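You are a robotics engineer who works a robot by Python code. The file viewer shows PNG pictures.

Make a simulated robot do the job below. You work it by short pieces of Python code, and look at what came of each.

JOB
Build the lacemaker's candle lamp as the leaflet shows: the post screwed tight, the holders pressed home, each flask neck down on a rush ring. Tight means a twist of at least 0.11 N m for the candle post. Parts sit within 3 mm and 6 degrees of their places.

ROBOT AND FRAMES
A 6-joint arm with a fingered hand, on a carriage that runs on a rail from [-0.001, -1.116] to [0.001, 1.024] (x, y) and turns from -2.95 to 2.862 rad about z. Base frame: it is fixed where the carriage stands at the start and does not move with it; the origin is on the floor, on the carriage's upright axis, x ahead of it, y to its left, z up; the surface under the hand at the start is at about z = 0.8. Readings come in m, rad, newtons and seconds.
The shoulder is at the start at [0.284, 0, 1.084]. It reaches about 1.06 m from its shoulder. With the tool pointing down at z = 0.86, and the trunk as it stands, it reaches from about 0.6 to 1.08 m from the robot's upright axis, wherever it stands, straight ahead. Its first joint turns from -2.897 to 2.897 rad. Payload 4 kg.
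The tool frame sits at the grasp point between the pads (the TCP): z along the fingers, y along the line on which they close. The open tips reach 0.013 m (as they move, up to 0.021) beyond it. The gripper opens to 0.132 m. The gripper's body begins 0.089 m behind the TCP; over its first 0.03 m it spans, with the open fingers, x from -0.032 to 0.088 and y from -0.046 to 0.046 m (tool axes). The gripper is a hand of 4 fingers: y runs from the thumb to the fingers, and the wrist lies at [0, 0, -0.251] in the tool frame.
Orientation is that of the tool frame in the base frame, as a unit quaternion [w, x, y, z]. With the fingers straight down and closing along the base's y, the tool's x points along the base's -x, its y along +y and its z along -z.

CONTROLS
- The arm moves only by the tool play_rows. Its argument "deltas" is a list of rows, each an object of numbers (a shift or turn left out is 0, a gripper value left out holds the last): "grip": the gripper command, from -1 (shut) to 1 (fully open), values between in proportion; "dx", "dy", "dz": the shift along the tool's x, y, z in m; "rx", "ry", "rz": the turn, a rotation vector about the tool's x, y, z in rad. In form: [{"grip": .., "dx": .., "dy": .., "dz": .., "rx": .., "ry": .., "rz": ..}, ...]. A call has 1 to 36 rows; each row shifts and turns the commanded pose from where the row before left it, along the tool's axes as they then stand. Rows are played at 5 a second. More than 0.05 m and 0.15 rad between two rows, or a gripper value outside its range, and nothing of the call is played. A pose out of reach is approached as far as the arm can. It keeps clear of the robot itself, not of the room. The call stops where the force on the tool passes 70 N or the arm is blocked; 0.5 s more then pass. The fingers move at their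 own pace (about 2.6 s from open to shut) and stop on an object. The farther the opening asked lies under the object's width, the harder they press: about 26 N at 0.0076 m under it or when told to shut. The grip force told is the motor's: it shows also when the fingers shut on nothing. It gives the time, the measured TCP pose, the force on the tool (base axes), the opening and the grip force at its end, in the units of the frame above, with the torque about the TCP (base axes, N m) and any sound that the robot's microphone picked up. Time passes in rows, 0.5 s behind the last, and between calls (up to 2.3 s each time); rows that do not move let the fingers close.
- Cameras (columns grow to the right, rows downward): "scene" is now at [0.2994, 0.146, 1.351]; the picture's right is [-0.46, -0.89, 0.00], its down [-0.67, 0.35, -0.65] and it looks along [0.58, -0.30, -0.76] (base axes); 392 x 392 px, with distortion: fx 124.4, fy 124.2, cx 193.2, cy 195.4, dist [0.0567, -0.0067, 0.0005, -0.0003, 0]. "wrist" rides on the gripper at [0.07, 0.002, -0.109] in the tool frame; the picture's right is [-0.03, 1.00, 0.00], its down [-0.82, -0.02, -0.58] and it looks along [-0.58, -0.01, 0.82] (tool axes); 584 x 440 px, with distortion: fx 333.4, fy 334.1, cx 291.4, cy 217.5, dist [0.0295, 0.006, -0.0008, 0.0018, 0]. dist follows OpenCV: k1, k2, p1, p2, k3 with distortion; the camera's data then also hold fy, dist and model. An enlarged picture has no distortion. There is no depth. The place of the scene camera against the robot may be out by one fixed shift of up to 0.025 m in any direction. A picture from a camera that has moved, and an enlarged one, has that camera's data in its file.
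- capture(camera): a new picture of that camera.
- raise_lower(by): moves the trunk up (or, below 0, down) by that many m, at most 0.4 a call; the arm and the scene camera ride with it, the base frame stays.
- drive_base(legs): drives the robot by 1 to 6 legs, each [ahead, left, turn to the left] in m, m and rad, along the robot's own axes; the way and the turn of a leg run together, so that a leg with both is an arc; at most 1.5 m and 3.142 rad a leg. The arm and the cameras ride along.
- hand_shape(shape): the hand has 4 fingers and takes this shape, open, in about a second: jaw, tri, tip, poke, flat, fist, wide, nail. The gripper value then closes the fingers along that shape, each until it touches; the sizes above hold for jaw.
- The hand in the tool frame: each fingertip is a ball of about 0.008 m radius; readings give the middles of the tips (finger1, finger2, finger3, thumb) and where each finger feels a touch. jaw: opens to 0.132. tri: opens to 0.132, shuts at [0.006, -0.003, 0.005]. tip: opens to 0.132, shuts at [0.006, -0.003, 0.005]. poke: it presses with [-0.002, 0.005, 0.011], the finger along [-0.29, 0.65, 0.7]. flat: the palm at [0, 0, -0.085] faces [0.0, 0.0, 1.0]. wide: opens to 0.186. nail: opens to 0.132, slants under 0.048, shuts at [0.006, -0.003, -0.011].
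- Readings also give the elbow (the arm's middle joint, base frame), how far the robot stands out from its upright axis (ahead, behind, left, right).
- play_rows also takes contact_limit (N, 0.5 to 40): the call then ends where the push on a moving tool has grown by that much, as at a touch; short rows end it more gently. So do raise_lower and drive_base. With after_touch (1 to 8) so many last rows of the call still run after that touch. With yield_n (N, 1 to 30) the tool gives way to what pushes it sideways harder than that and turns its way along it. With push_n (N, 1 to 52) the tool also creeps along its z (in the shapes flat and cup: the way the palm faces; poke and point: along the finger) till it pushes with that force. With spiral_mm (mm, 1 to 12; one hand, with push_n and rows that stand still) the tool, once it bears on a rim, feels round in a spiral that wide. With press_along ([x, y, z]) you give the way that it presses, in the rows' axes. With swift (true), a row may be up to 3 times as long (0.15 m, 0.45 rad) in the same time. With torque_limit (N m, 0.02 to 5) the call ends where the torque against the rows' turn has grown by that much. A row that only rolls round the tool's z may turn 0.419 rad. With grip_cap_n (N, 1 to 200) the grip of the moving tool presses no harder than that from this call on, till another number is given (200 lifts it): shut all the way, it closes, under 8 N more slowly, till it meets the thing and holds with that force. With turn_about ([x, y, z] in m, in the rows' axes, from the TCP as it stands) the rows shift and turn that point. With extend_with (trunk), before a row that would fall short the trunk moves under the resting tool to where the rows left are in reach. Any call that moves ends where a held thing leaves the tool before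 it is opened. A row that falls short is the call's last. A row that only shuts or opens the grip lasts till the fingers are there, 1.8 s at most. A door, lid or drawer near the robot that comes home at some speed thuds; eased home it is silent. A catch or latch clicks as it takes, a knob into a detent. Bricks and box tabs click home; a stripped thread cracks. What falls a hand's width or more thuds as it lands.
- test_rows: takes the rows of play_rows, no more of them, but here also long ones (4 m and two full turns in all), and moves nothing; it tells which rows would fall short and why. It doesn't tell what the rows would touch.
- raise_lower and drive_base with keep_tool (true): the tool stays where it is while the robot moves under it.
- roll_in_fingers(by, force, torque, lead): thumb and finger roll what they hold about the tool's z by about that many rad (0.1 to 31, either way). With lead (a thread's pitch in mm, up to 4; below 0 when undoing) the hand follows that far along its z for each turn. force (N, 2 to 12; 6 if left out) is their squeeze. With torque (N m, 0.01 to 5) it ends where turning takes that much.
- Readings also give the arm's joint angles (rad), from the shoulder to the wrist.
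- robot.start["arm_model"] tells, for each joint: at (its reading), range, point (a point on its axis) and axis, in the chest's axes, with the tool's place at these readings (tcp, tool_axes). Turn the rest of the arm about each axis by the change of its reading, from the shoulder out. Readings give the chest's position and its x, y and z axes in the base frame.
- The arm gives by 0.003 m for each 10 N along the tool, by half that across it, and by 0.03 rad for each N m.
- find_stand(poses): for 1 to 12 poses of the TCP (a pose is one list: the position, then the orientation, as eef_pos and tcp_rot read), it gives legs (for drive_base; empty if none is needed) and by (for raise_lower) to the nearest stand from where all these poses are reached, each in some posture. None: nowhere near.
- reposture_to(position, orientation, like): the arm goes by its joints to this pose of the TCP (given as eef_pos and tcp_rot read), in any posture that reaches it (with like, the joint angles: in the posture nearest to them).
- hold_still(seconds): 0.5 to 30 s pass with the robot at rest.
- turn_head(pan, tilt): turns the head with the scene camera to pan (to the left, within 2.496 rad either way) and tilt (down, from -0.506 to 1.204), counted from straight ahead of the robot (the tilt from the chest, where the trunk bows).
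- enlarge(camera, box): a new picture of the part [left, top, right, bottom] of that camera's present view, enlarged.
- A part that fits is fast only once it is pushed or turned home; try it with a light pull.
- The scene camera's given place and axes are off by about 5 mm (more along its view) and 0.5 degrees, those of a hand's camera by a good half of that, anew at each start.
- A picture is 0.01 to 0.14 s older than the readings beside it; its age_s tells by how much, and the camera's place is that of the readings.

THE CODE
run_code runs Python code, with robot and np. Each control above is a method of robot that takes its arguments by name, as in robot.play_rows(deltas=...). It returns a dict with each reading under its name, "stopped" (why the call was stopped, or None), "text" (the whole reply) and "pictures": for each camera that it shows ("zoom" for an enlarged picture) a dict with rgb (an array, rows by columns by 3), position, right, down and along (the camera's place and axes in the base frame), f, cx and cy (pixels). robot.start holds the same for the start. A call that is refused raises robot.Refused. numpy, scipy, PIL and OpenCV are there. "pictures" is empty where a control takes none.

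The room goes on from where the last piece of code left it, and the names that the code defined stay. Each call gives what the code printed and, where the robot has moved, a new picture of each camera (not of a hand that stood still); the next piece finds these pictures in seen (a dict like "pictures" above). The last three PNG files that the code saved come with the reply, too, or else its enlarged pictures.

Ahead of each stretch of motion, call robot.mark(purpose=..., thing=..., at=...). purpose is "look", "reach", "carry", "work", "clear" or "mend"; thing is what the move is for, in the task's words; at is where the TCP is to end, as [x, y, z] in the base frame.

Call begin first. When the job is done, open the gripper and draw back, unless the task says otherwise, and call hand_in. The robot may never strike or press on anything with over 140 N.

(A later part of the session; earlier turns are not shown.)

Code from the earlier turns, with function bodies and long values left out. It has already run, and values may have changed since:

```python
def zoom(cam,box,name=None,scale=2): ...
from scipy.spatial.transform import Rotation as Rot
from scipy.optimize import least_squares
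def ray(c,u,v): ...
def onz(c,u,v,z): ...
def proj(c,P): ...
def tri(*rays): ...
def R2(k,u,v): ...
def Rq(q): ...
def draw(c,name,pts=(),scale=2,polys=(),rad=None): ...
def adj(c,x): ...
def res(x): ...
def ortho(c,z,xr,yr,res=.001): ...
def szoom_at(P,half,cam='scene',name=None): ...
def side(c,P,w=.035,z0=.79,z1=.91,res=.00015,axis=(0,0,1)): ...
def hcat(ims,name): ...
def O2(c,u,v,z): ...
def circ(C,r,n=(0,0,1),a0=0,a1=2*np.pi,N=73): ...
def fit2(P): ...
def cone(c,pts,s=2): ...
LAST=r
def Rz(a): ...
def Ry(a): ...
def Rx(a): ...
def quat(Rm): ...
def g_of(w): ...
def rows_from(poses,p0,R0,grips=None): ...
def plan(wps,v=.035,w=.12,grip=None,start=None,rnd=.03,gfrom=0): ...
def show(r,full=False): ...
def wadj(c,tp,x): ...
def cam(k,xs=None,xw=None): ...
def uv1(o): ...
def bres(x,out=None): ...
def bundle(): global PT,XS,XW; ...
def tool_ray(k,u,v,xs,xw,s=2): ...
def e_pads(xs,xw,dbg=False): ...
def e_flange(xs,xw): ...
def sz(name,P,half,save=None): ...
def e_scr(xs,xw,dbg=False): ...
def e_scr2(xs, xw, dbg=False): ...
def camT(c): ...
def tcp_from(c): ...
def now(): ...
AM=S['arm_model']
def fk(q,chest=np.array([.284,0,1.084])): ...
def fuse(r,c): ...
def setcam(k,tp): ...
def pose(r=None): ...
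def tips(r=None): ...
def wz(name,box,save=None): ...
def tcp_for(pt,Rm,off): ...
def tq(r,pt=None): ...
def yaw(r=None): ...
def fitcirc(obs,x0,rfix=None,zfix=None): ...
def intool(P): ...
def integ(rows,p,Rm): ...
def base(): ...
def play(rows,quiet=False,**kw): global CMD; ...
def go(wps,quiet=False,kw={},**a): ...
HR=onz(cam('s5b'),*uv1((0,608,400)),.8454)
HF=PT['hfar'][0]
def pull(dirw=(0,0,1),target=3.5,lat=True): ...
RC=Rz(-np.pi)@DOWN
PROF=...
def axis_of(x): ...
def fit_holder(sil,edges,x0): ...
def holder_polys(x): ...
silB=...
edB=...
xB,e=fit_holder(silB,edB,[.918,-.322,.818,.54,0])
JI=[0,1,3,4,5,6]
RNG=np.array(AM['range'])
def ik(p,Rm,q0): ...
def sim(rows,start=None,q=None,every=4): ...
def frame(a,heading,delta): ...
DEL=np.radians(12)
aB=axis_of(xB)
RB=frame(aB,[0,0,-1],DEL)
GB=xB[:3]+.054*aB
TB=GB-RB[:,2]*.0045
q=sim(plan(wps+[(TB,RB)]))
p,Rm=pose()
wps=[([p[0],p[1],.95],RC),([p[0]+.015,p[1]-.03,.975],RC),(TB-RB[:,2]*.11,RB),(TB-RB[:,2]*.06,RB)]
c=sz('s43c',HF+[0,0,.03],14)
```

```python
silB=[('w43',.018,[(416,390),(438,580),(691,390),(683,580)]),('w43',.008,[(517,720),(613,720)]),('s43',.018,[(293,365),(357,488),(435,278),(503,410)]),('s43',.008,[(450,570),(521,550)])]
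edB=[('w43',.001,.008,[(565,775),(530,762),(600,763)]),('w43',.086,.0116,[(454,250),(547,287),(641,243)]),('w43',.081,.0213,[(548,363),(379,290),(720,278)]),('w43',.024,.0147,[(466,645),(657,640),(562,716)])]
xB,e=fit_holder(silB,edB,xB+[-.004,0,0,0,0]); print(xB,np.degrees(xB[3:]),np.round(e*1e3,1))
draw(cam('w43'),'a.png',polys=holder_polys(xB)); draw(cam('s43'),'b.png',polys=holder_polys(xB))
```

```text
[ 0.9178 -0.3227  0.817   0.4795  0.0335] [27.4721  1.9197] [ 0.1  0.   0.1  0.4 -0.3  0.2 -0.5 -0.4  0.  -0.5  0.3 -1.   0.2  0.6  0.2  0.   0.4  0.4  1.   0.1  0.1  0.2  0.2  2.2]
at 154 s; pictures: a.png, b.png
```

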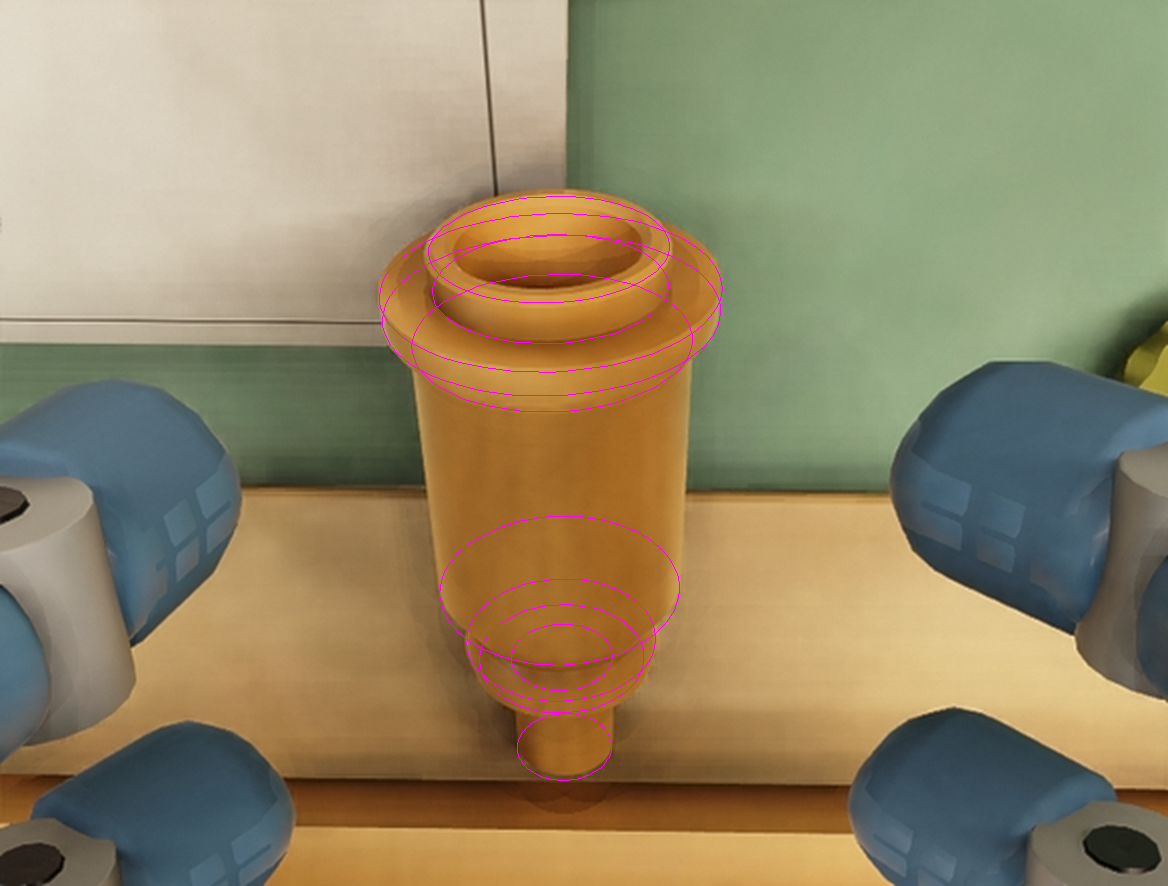

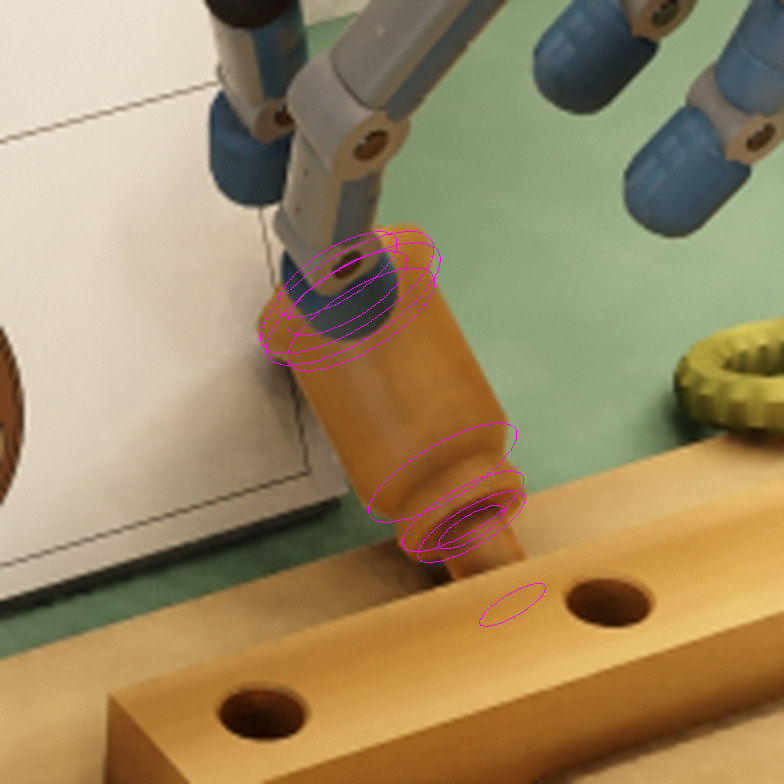

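```python
aB=axis_of(xB); RB=frame(aB,[0,0,-1],DEL); GB=xB[:3]+.0548*aB; TB=GB-RB[:,2]*.0052
r=go([(TB,RB)],v=.016,grip=g_of(.054),kw=dict(contact_limit=6))
c=wz('w44',[150,40,450,266],'a.png'); c=sz('s44',GB,12,'b.png')
draw(cam('w44'),'a.png',polys=holder_polys(xB)); draw(cam('s44'),'b.png',tips(),polys=[],rad=.008)
print(intool(GB))
```

```text
t 156.9 p [ 0.9658 -0.3199  0.846 ] z-axis [ 0.2686  0.0147 -0.9631] x-axis [0.9624 0.0371 0.269 ] F [-0.1, 0.1, -0.4] T [-0.02, -0.03, -0.01] w 0.0537 gf 0.1 stop None
    fingertips: [[0.0176, 0.0348, 0.0053], [-0.0181, 0.0347, 0.0052], [-0.018, -0.0349, 0.0054], [0.0187, -0.0348, 0.0049]]
    joint angles: [0.485, 0.976, 0.0, 1.258, 0.22, 0.684, 0.892]
    joints allow a turn about the tool's z of: [2.094, -3.84]
err mm [ 0.7377  1.1741 -1.2264]
[-0.0004  0.0012  0.0038]
at 157 s; pictures: scene, wrist, a.png, b.png
```

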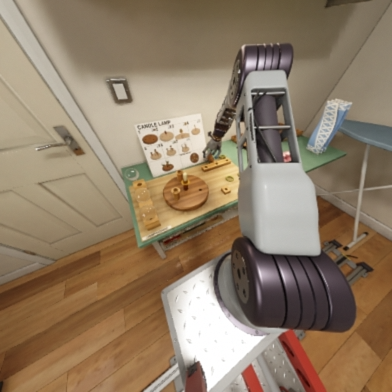

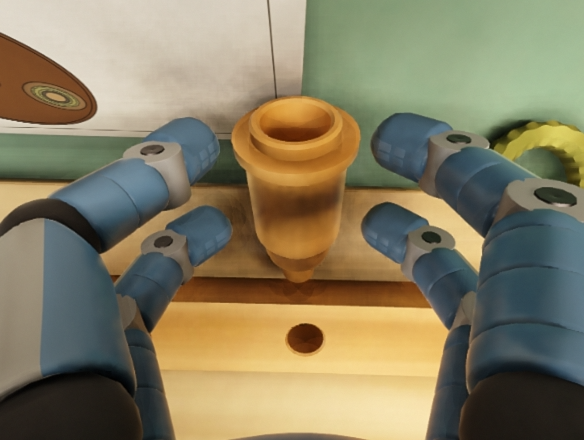

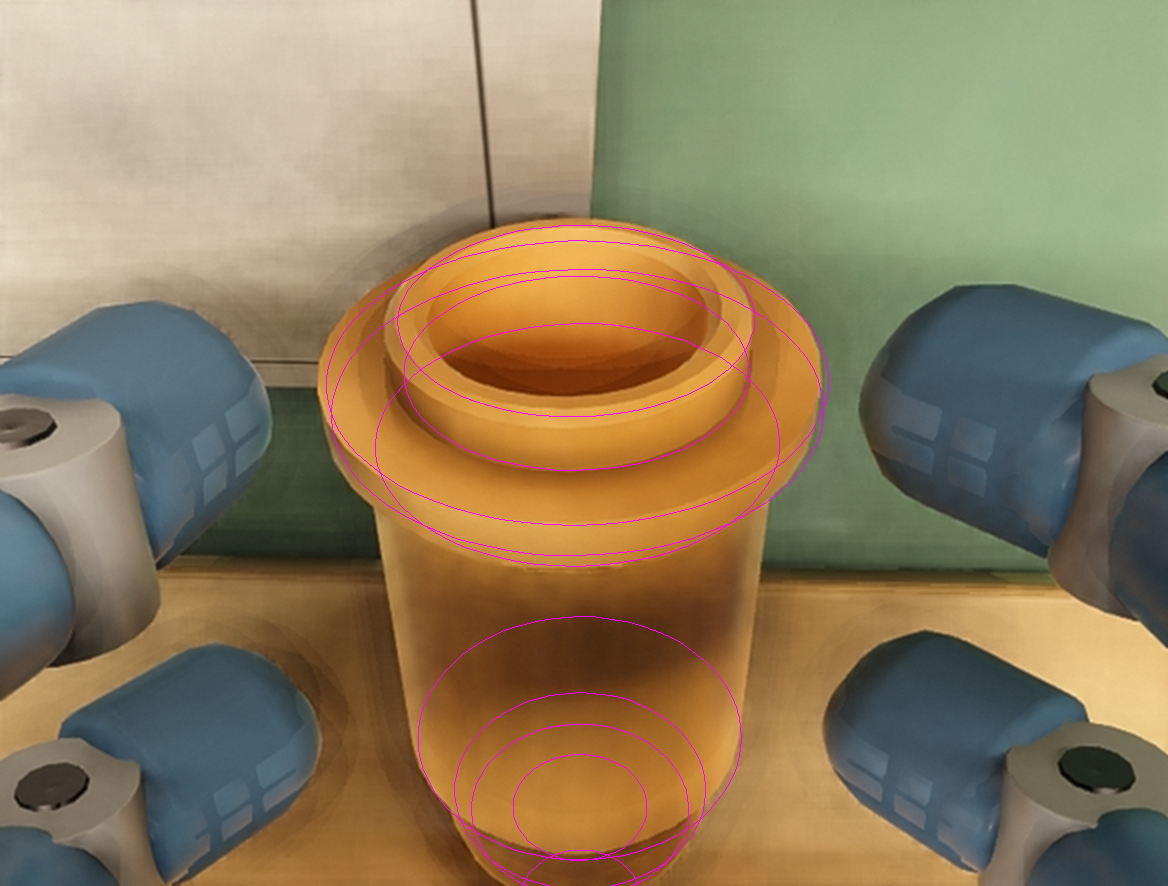

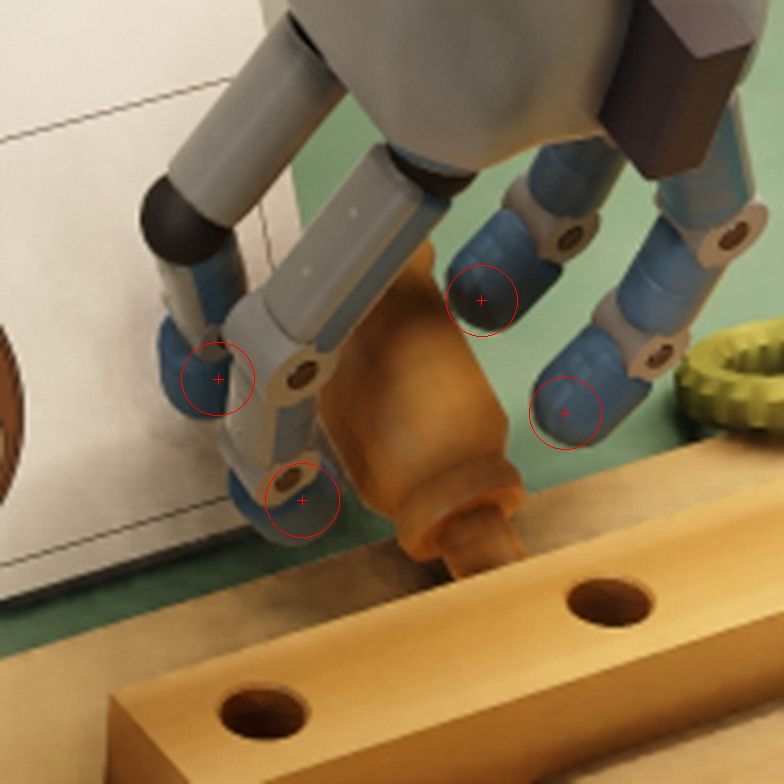

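```python
r=play([dict(grip=-1)]*5,grip_cap_n=200)
c=wz('w45',[150,70,450,296],'a.png'); c=sz('s45',GB,12,'b.png')
draw(cam('w45'),'a.png',polys=holder_polys(xB))
```

```text
t 158.7 p [ 0.9655 -0.3203  0.8459] z-axis [ 0.2672  0.0146 -0.9635] x-axis [0.9628 0.037  0.2676] F [-0.1, -0.4, 0.6] T [-0.04, 0.04, 0.01] w 0.0292 gf 26.3 stop None
    mean force: [-0.23, -0.01, 0.33]
    fingertips: [[0.0174, 0.0212, 0.0045], [-0.0177, 0.0209, 0.0047], [-0.0181, -0.0209, 0.0042], [0.019, -0.019, 0.0041]]
    touch: [[0.0182, 0.0163, 0.0027], [-0.0167, 0.0165, 0.0039], [-0.0177, -0.0166, 0.0031], [0.0191, -0.0149, 0.0024]]
    joint angles: [0.485, 0.976, 0.0, 1.258, 0.218, 0.686, 0.894]
    joints allow a turn about the tool's z of: [2.094, -3.84]
at 159 s; pictures: scene, wrist, b.png, a.png
```

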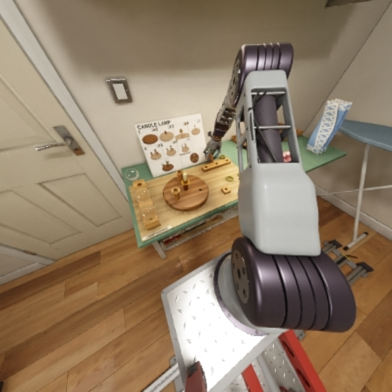

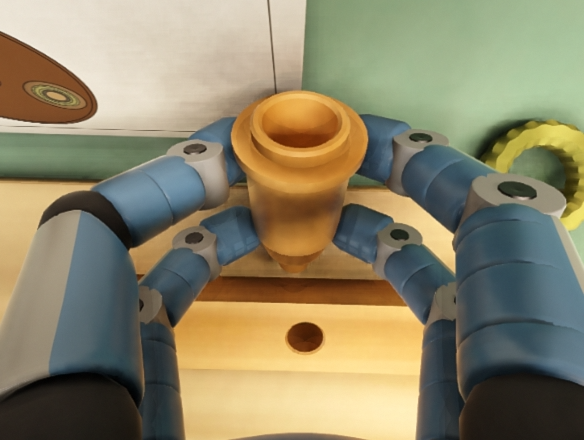

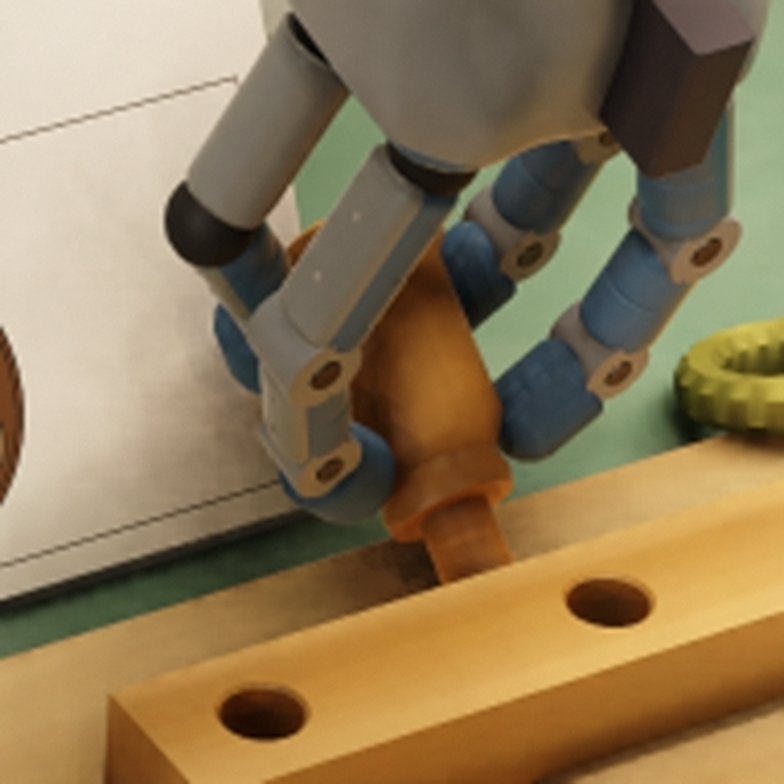

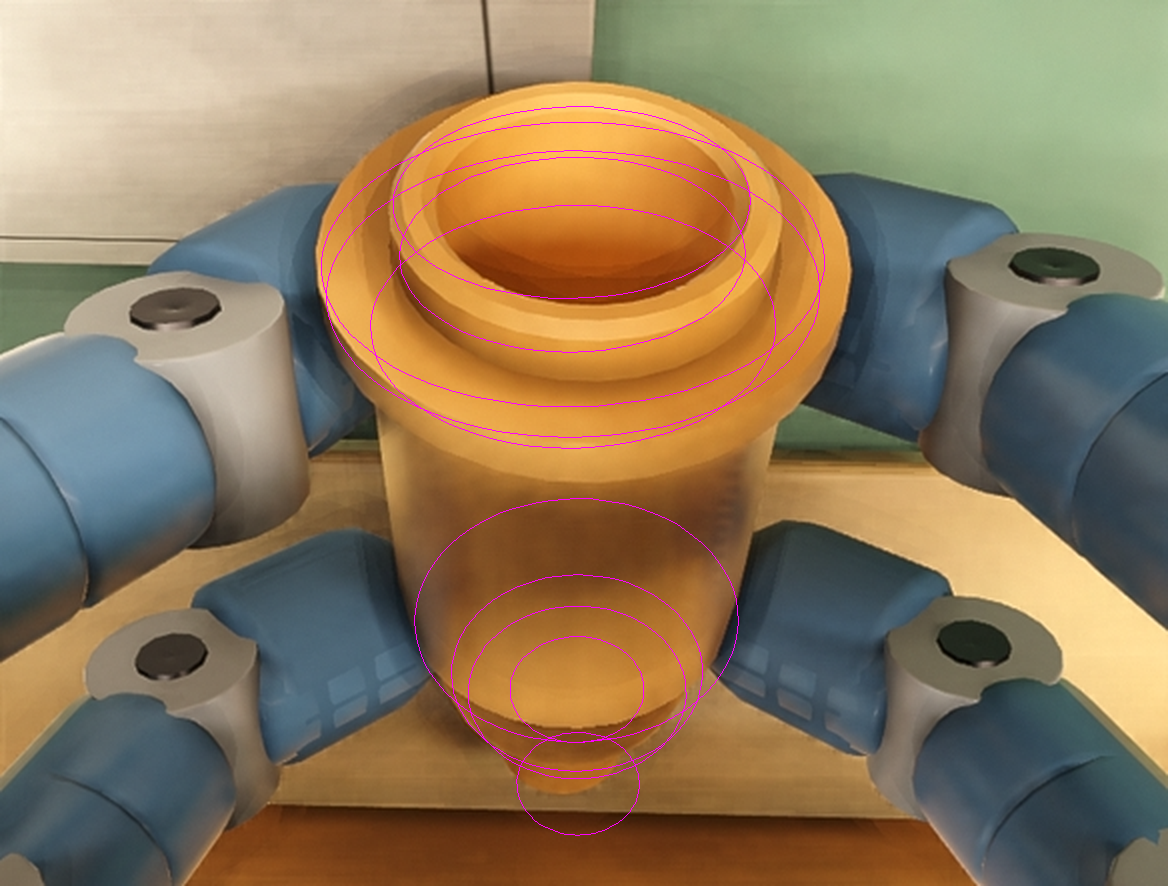

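```python
silB=[('w45',.018,[(380,440),(405,610),(773,440),(735,620)]),('s45',.018,[(448,258),(497,395)]),('s45',.008,[(427,545),(441,578),(496,520),(511,555)])]
edB=[('w45',.001,.008,[(560,794),(525,784),(598,784)]),('w45',.086,.0116,[(437,205),(587,305),(736,200)]),('w45',.081,.0213,[(316,255),(851,255)]),('w45',.085,.0147,[(585,81),(389,215),(782,210)]),('w45',.074,.018,[(580,482)])]
xB2,e=fit_holder(silB,edB,xB+[.003,0,0,.1,0]); print(xB2,np.degrees(xB2[3:]),np.round(e*1e3,1))
draw(cam('w45'),'a.png',polys=holder_polys(xB2)); draw(cam('s45'),'b.png',polys=holder_polys(xB2))
p,Rm=pose(); pegT=intool(xB2[:3]); axT=Rm.T@axis_of(xB2); print(pegT,axT,np.degrees(np.arctan2(-axT[2],axT[0])))
```

```text
[ 0.9239 -0.32    0.8168  0.6075 -0.0193] [34.8066 -1.1065] [-0.1 -0.5 -0.2  0.3  0.6 -0.5  0.1 -0.1 -0.5 -0.2  0.2  0.1  0.4  0.2  0.3  0.4  0.2  0.3  0.8  0.4  0.2  0.2]
[-0.0479 -0.0018  0.0169] [ 0.9426  0.0459 -0.3308] 19.341455318198015
at 159 s; pictures: a.png, b.png
```

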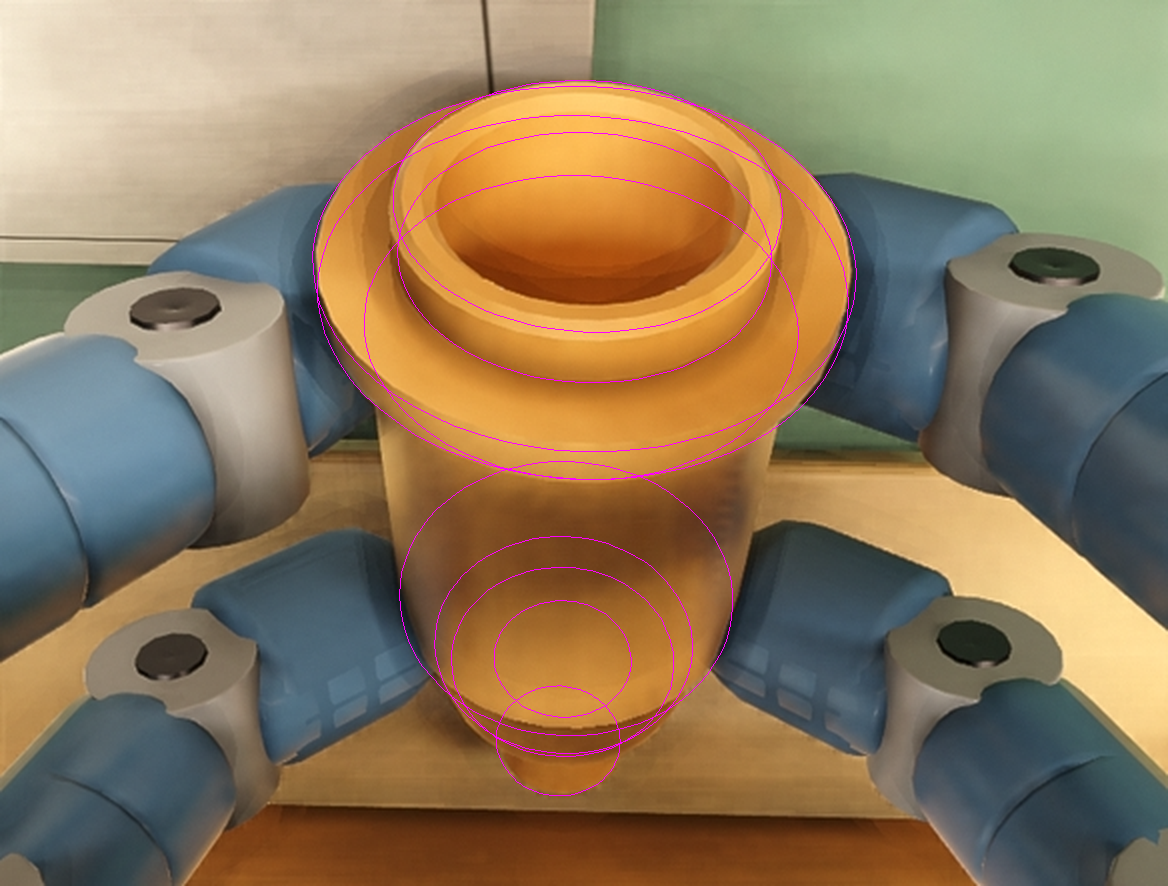

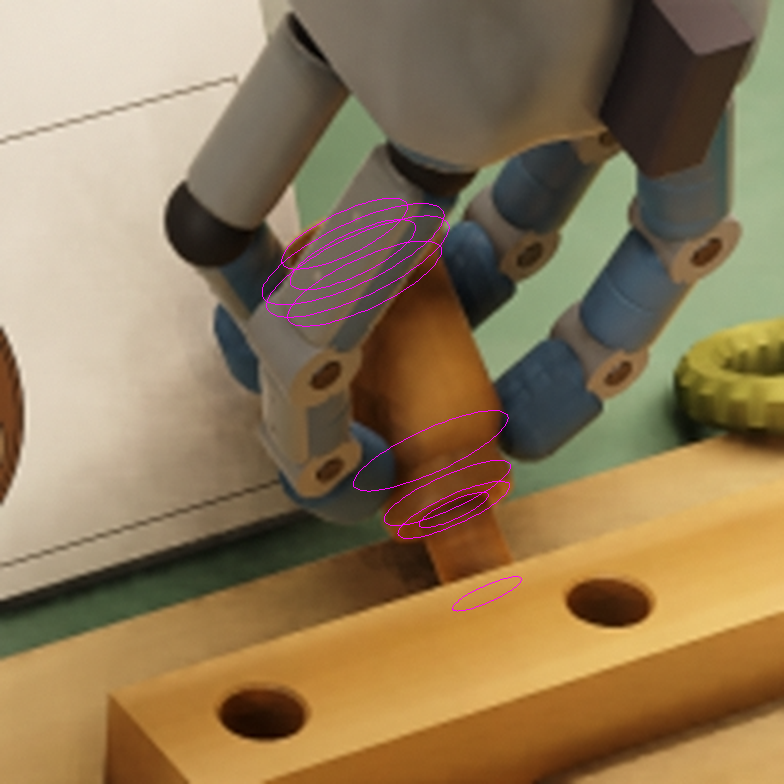

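```python
def place_frame(axT,psi):
    z=np.array([0,0,1.]); ht=z-(z@axT)*axT; ht/=np.linalg.norm(ht)
    A=np.c_[axT,ht,np.cross(axT,ht)]; h=np.array([np.cos(psi),np.sin(psi),0]); B=np.c_[z,h,np.cross(z,h)]
    return B@A.T
RP=place_frame(axT,np.radians(55)); TPl=HR-RP@pegT
p,Rm=pose()
robot.mark(purpose='carry',thing='flask holder',at=(TPl-[0,0,.02]).tolist())
wps=[(p+[.002,0,.035],Rm),(p+[-.005,0,.085],Rm),(TPl+[-.005,-.05,.05],RP),(TPl+[0,0,.035],RP),(TPl+[0,0,.018],RP)]
rows=plan(wps,v=.028,w=.1,rnd=.02); sim(rows); print(robot.test_rows(deltas=rows)['text'])
r=go(wps,v=.028,w=.1,rnd=.02)
c=wz('w46',[150,70,450,366],'a.png'); c=sz('s46',HR+[0,0,.045],16,'b.png')
```

```text
0 [ 0.966 -0.32   0.855] [0.48 0.96 1.26 0.21 0.7  0.9 ] dq 0.01 wrist [ 0.899 -0.324  1.096] 
4 [ 0.942 -0.308  0.932] [0.51 0.79 1.39 0.33 0.72 0.74] dq 0.19 wrist [ 0.86  -0.324  1.169] 
8 [ 0.868 -0.258  0.937] [ 0.63  0.64  1.79  1.01  0.69 -0.21] dq 0.23 wrist [ 0.739 -0.33   1.139] 
12 [ 0.794 -0.207  0.941] [ 0.76  0.63  2.02  1.29  0.97 -0.86] dq 0.13 wrist [ 0.645 -0.34   1.093] 
16 [ 0.721 -0.157  0.946] [ 0.86  0.69  2.14  1.25  1.28 -1.29] dq 0.10 wrist [ 0.581 -0.344  1.038] 
20 [ 0.715 -0.1    0.914] [ 0.78  0.76  2.23  1.35  1.26 -1.47] dq 0.02 wrist [ 0.579 -0.294  0.998] 
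every row is in reach
fingertips at the last pose, as now bent (base frame): [[0.738, -0.103, 0.931], [0.732, -0.114, 0.897], [0.698, -0.09, 0.895], [0.705, -0.08, 0.93]]
t 163.3 p [ 0.7143 -0.1007  0.9142] z-axis [ 0.545   0.7688 -0.3345] x-axis [0.1523 0.3016 0.9412] F [-0.3, 0.4, 0.0] T [-0.02, 0.01, 0.01] w 0.0293 gf 18.2 stop None
    fingertips: [[0.0174, 0.0212, 0.0045], [-0.0177, 0.0209, 0.0047], [-0.0181, -0.0209, 0.0042], [0.019, -0.019, 0.0041]]
    touch: [[0.0176, 0.0173, 0.0033], [-0.0173, 0.0163, 0.0052], [-0.0171, -0.0168, 0.0047], [0.018, -0.0159, 0.0021]]
    joint angles: [0.785, 0.759, 0.0, 2.236, 1.353, 1.258, -1.468]
    joints allow a turn about the tool's z of: [4.363, -1.396]
err mm [-0.4201 -0.2963 -0.0084]
at 163 s; pictures: scene, wrist, a.png, b.png
```

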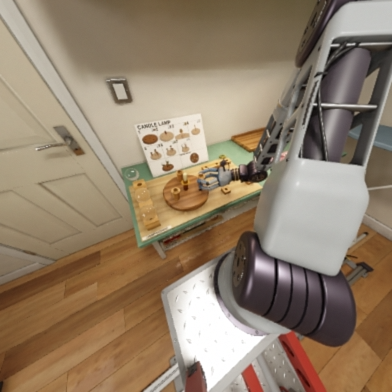

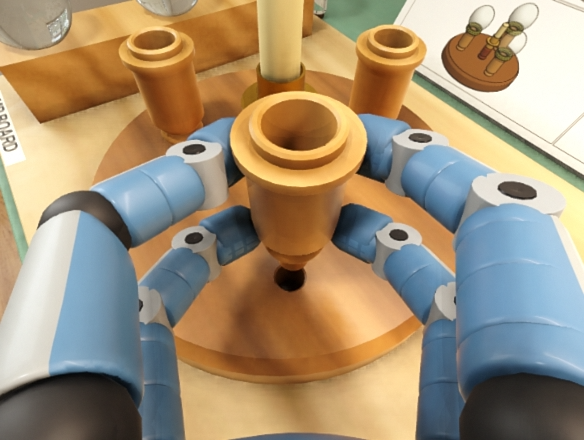

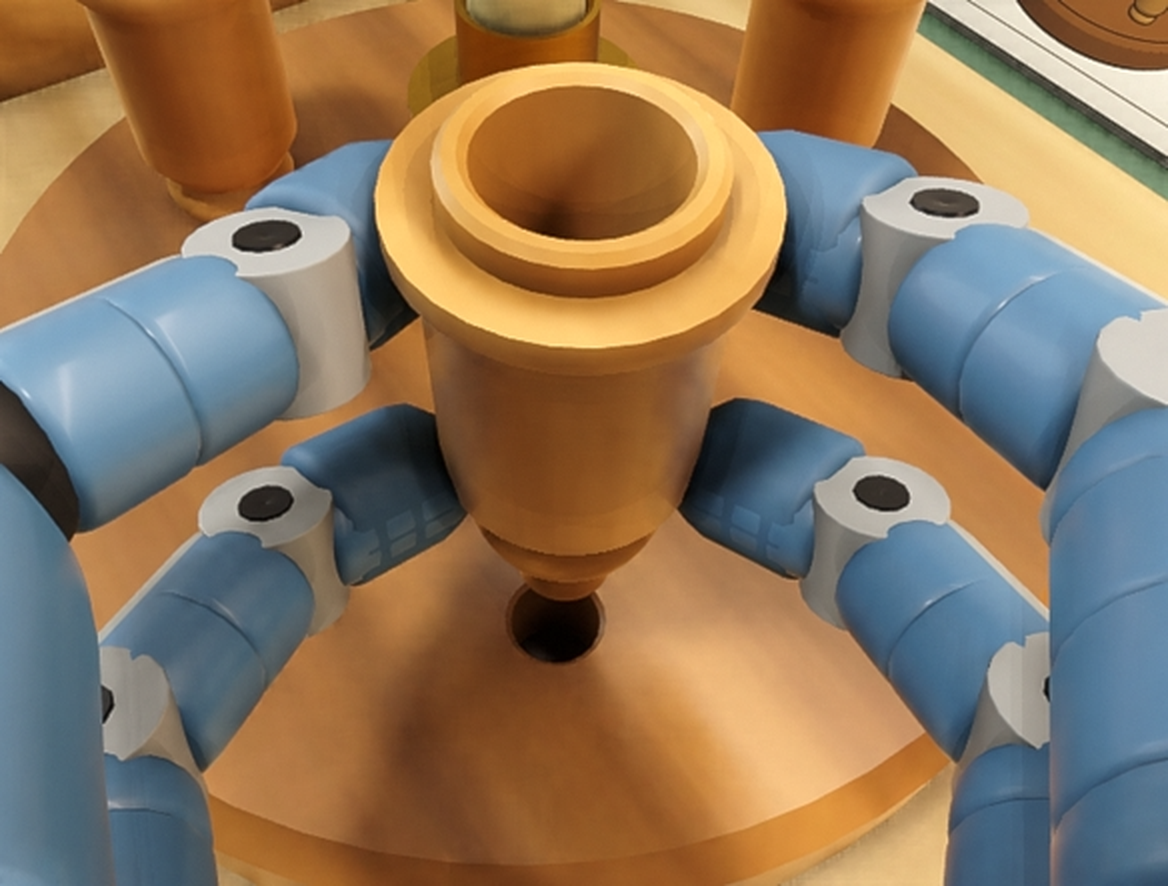

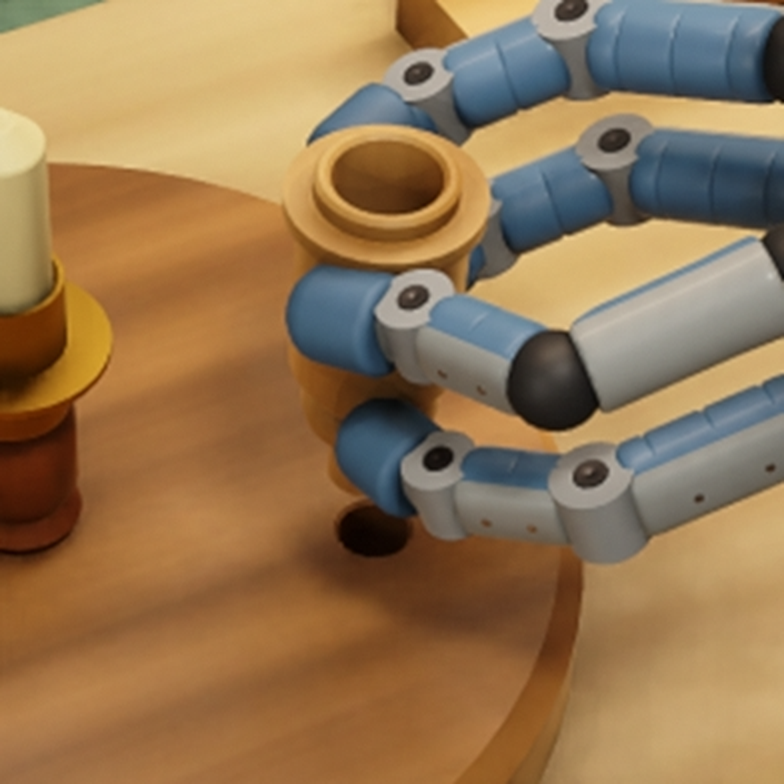

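```python
def axis_of(x):
    if len(x)==5 and FITUP: a=np.array([x[3],x[4],1.]); return a/np.linalg.norm(a)
    return np.array([np.cos(x[3])*np.cos(x[4]),np.cos(x[3])*np.sin(x[4]),np.sin(x[3])])
FITUP=True
silB=[('w46',.018,[(428,360),(447,480),(719,360),(688,485)]),('s46',.018,[(293,262),(289,345),(470,265)]),('s46',.008,[(330,470)])]
edB=[('w46',.001,.008,[(562,600),(535,591),(595,591)]),('w46',.086,.0116,[(467,162),(583,239),(698,162),(583,85)]),('w46',.081,.0213,[(375,195),(786,197),(580,348)]),('s46',.086,.0116,[(332,178),(446,176),(389,138),(389,214)]),('s46',.081,.0213,[(282,194),(491,198)])]
x0=np.r_[pose()[0]+pose()[1]@pegT,.01,.01]
xB3,e=fit_holder(silB,edB,x0); print(xB3,np.degrees(xB3[3:]),np.round(e*1e3,1))
h,e=fitcirc([('w46',[(505,621),(556,665),(607,621),(520,588)])],[*HR,.009],rfix=.009,zfix=.8454); print('hole w',h,e)
hs,e=fitcirc([('s46',[(333,530),(374,560),(414,529)])],[*HR,.009],rfix=.009,zfix=.8454); print('hole s',hs,e)
draw(cam('w46'),'a.png',polys=holder_polys(xB3)); draw(cam('s46'),'b.png',polys=holder_polys(xB3))
p,Rm=pose(); pegT=intool(xB3[:3]); axT=Rm.T@axis_of(xB3); print(pegT,axT,np.degrees(np.arctan2(-axT[2],axT[0])))
```

```text
[ 0.7162 -0.0985  0.8612 -0.0044 -0.0064] [-0.2528 -0.3666] [ 0.3 -0.1  0.  -0.1  0.5  0.7 -0.2  0.5  0.5  0.3  0.7  0.3  0.6  0.1  0.3  0.4  0.2  0.2  0.3  0.   0.9  0.9  0.1  0.4]
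hole w [ 0.7133 -0.1013  0.8454  0.009 ] 0.00029532664173989587
hole s [ 0.7149 -0.0998  0.8454  0.009 ] 0.0001445526949659711
[-0.0489 -0.0021  0.0205] [ 0.9386  0.0472 -0.3418] 20.012219393892988
at 163 s; pictures: a.png, b.png
```

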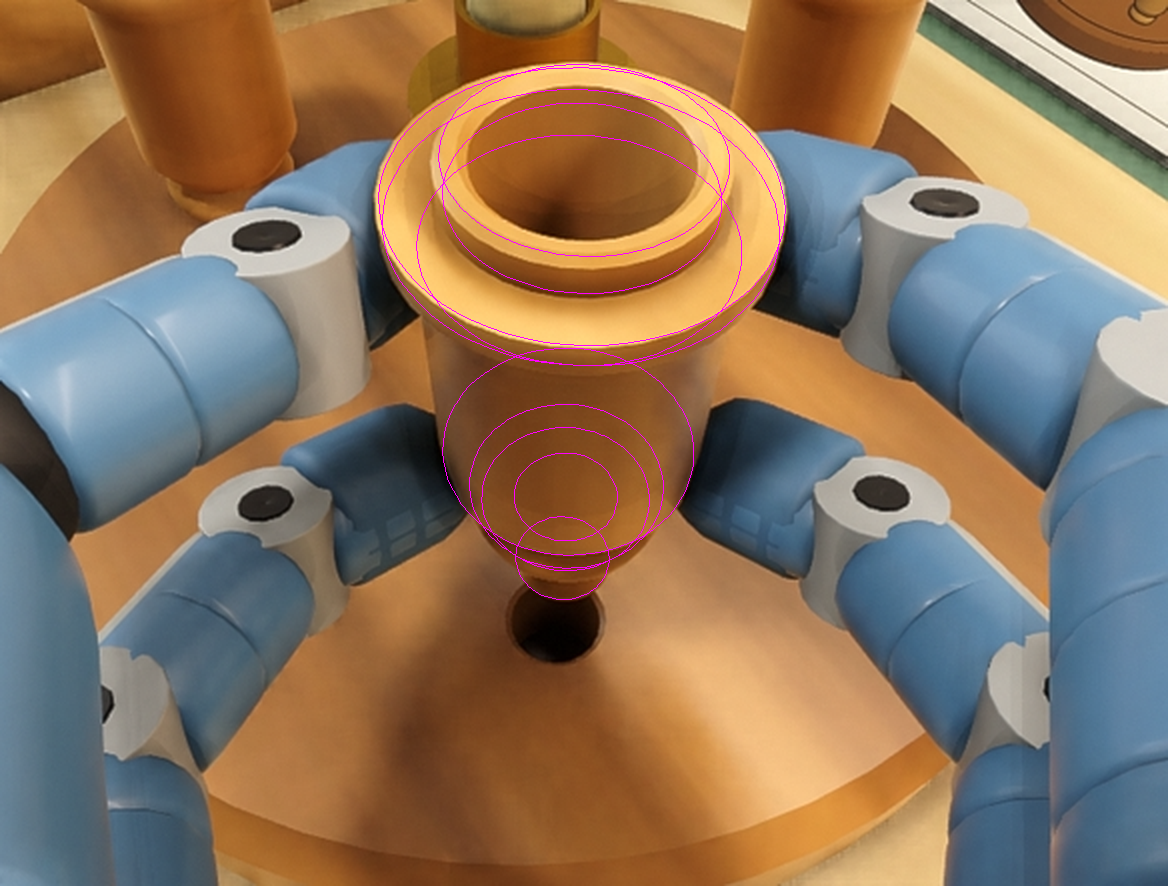

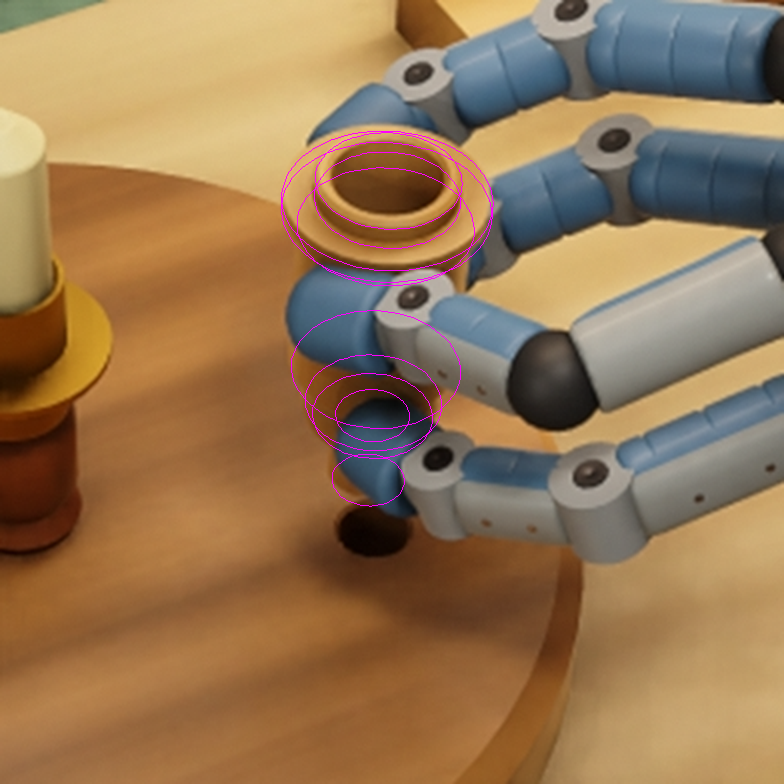

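```python
p,Rm=pose(); hd=np.array([np.cos(np.radians(55)),np.sin(np.radians(55)),0]); rt=np.array([hd[1],-hd[0],0])
T=p-.0027*hd-.0008*rt; T[2]=p[2]-.012
r=play(rows_from([(p*.4+T*.6,Rm),(T,Rm)],p,Rm),contact_limit=4); print(pose()[0]-T)
c=wz('w47',[245,225,335,293],'a.png'); c=sz('s47',HR+[0,0,.015],8); side(c,HR,w=.025,z0=.825,z1=.885,res=.00007).save('b.png')
```

```text
t 164.2 p [ 0.7123 -0.1023  0.9015] z-axis [ 0.5449  0.7687 -0.3348] x-axis [0.1528 0.3016 0.9411] F [-0.1, -0.1, -0.3] T [0.03, -0.03, 0.02] w 0.0293 gf 17.5 stop None
    fingertips: [[0.0174, 0.0212, 0.0045], [-0.0177, 0.0209, 0.0047], [-0.0181, -0.0209, 0.0042], [0.019, -0.019, 0.0041]]
    touch: [[0.0181, 0.0175, 0.0034], [-0.0174, 0.0157, 0.0055], [-0.017, -0.0172, 0.0054], [0.0175, -0.0161, 0.0018]]
    joint angles: [0.792, 0.789, 0.0, 2.229, 1.354, 1.253, -1.492]
    joints allow a turn about the tool's z of: [4.363, -1.396]
[ 0.0002  0.0001 -0.0007]
at 164 s; pictures: scene, wrist, a.png, b.png
```

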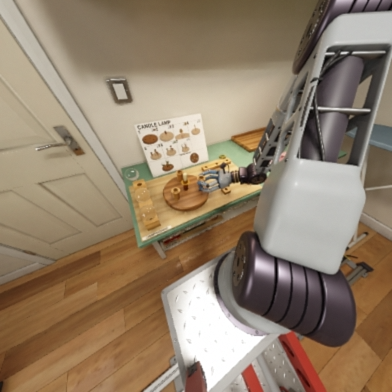

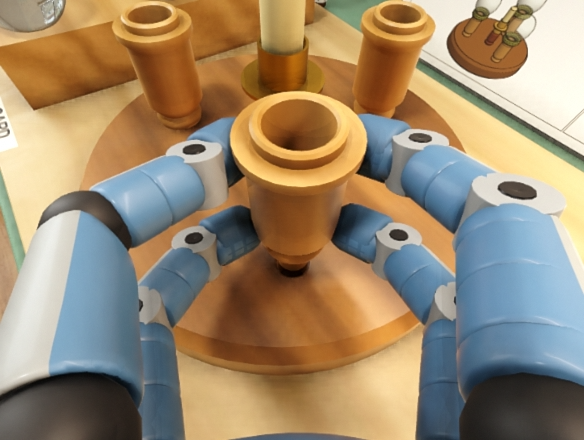

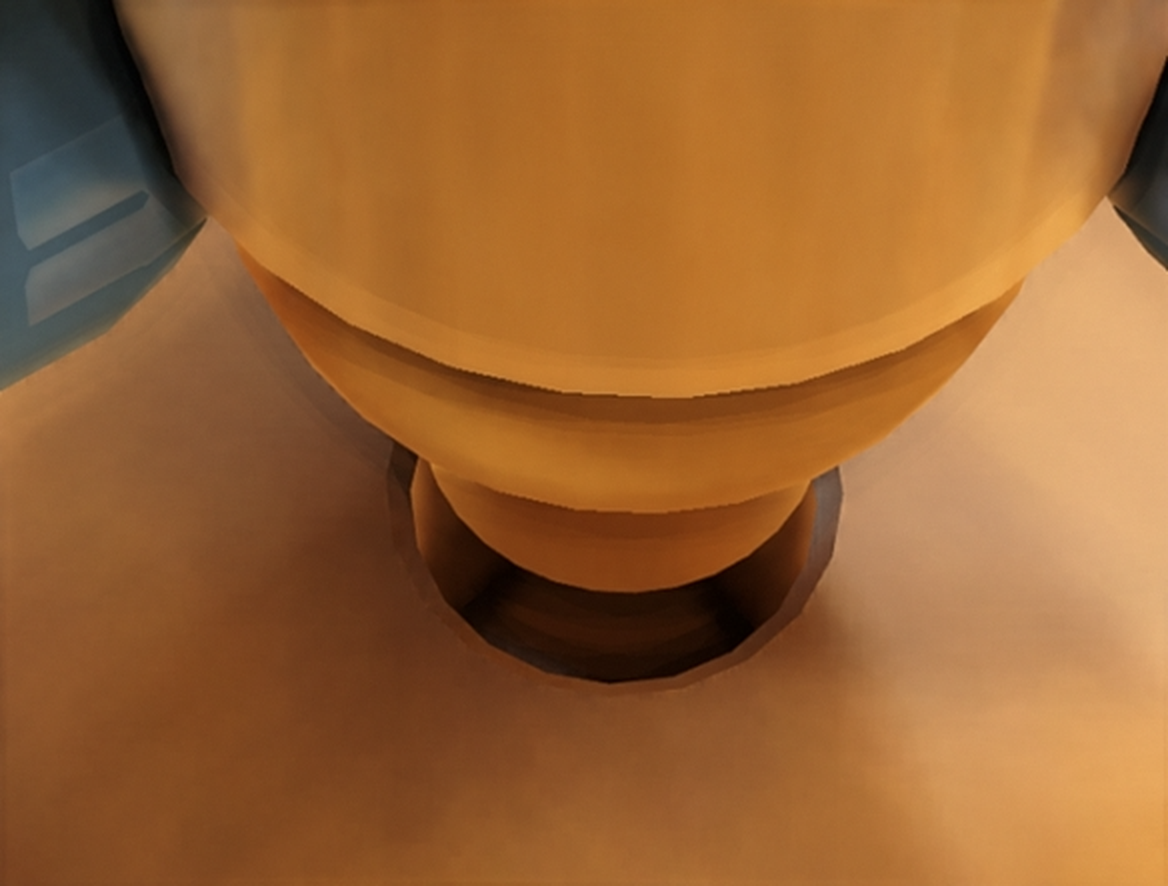

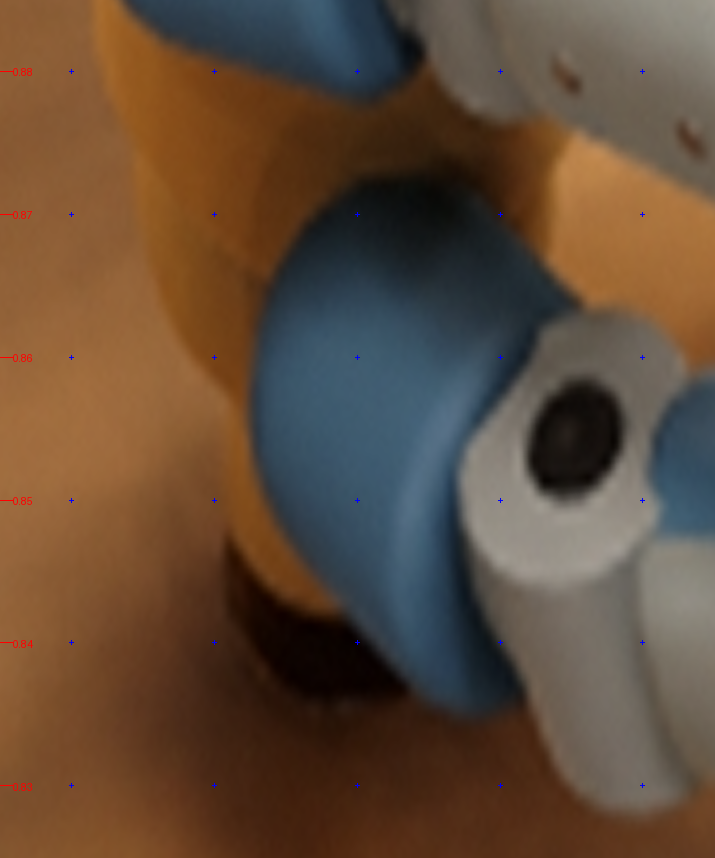

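```python
p,Rm=pose(); T=p-.0007*hd-.0002*rt
ps=[(np.array([T[0],T[1],z]),Rm) for z in np.arange(p[2]-.001,.879,-.002)]
r=play(rows_from(ps,p,Rm),contact_limit=4); print(pose()[0])
c=sz('s48',HR+[0,0,.03],14); side(c,HR,z0=.82,z1=.94).save('b.png')
```

```text
t 167.1 p [ 0.7122 -0.1024  0.8835] z-axis [ 0.5442  0.7683 -0.337 ] x-axis [0.1536 0.3036 0.9403] F [-0.8, -0.3, -2.8] T [-0.03, 0.04, -0.02] w 0.0286 gf 26.0 stop stopped in row 11: the force on the tool changed by as much as was asked; the commanded pose now lies on the row's line, as far along as the tool got
    fingertips: [[0.0174, 0.0212, 0.0045], [-0.0174, 0.0208, 0.0041], [-0.0181, -0.0209, 0.0042], [0.0179, -0.0201, 0.0045]]
    touch: [[0.0176, 0.0168, 0.0025], [-0.0168, 0.0158, 0.0057], [-0.0173, -0.0171, 0.0051], [0.0176, -0.0144, 0.0037]]
    joint angles: [0.792, 0.834, 0.0, 2.217, 1.365, 1.244, -1.527]
    joints allow a turn about the tool's z of: [4.538, -1.396]
    stopped in row 11: the force on the tool changed by as much as was asked; the commanded pose now lies on the row's line, as far along as the tool got
[ 0.7122 -0.1024  0.8835]
at 167 s; pictures: scene, wrist, b.png
```

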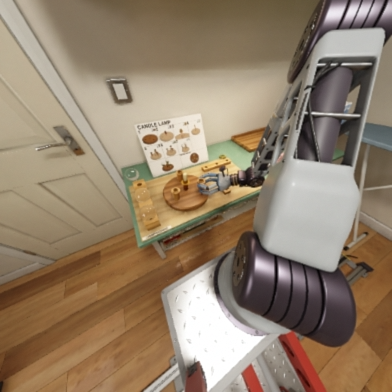

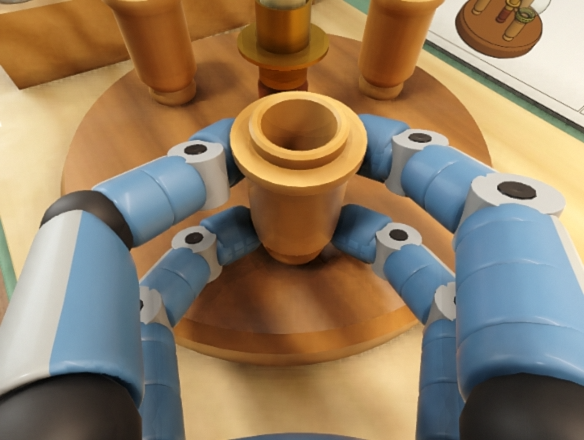

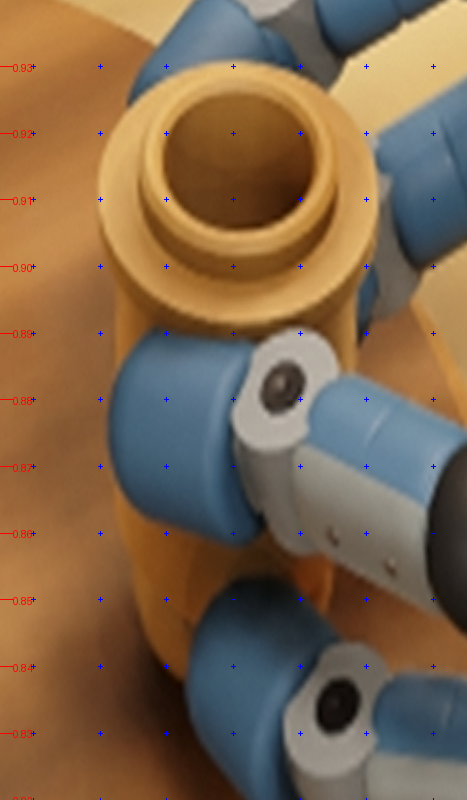

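```python
robot.mark(purpose='work',thing='flask holder',at=[.712,-.102,.878])
p,Rm=pose(); al=(Rm.T@np.array([0,0,-1.])).tolist()
r=play([{}]*9,push_n=20,press_along=al); print(pose()[0])
c=sz('s49',HR+[0,0,.03],14); side(c,HR,z0=.82,z1=.94).save('b.png')
```

```text
t 169.1 p [ 0.7126 -0.1026  0.8755] z-axis [ 0.5436  0.7701 -0.3336] x-axis [0.1514 0.301  0.9415] F [0.3, 2.4, 18.1] T [-0.02, 0.08, 0.05] w 0.0284 gf 25.8 stop None
    mean force: [0.02, 0.9, 12.07]
    fingertips: [[0.0174, 0.0212, 0.0045], [-0.0174, 0.0208, 0.0041], [-0.018, -0.0196, 0.0042], [0.02, -0.0194, 0.0041]]
    touch: [[0.0179, 0.0169, 0.0031], [-0.016, 0.0163, 0.0034], [-0.0175, -0.0169, 0.0055], [0.0194, -0.0152, 0.0027]]
    joint angles: [0.792, 0.857, 0.0, 2.206, 1.367, 1.246, -1.539]
    joints allow a turn about the tool's z of: [4.538, -1.396]
    heard: snap
[ 0.7126 -0.1026  0.8755]
at 169 s; pictures: scene, wrist, b.png
```

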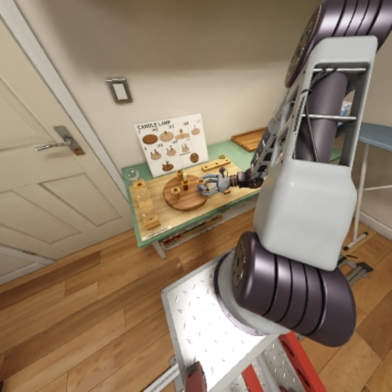

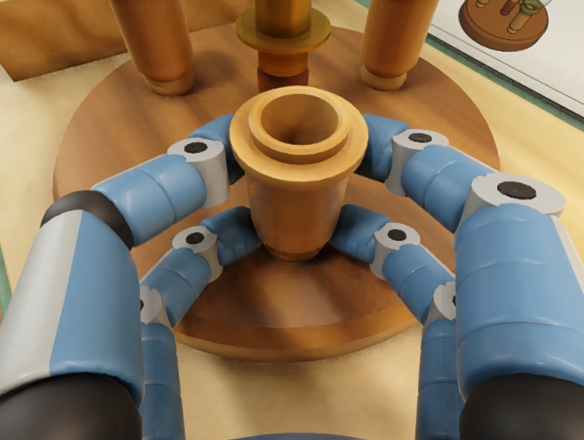

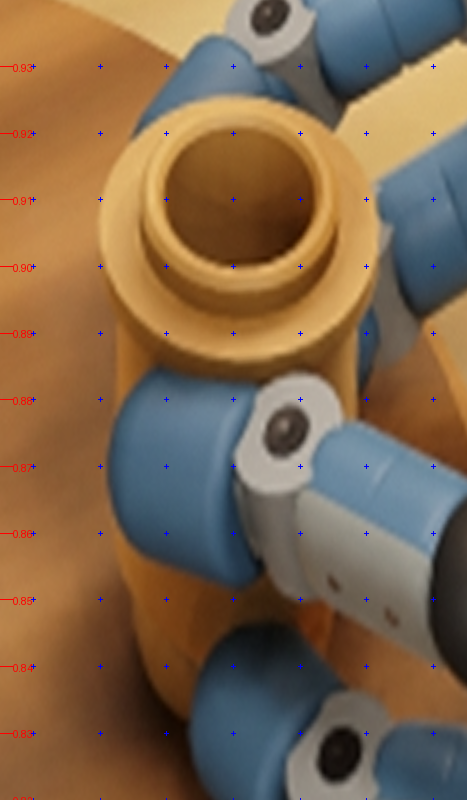

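```python
Fv=np.array(LAST['ft_force']); F=Fv[2]; k=.00024
for i in range(4):
    step=max(.0008,(F+3.5)*k); d=pose()[1].T@np.array([0,0,step])
    r=play([dict(dx=d[0],dy=d[1],dz=d[2]),{},{}],quiet=True); F0=F; F=r['mean force'][2]
    print(round(step,4),r['mean force'],pose()[0],[l for l in r['text'].split('\n') if 'heard' in l])
    if F<-2.5: break
    k=float(np.clip(step/max(F0-F,1),.00024,.0005))
c=sz('s50',HR+[0,0,.03],14); hcat([side(cam('s49'),HR,z0=.82,z1=.94),side(c,HR,z0=.82,z1=.94)],'b.png')
```

```text
0.0052 [1.48, 0.33, 5.94] [ 0.7116 -0.1025  0.8767] []
0.004 [1.06, -1.23, -6.45] [ 0.7115 -0.1026  0.8783] []
at 171 s; pictures: scene, wrist, b.png
```

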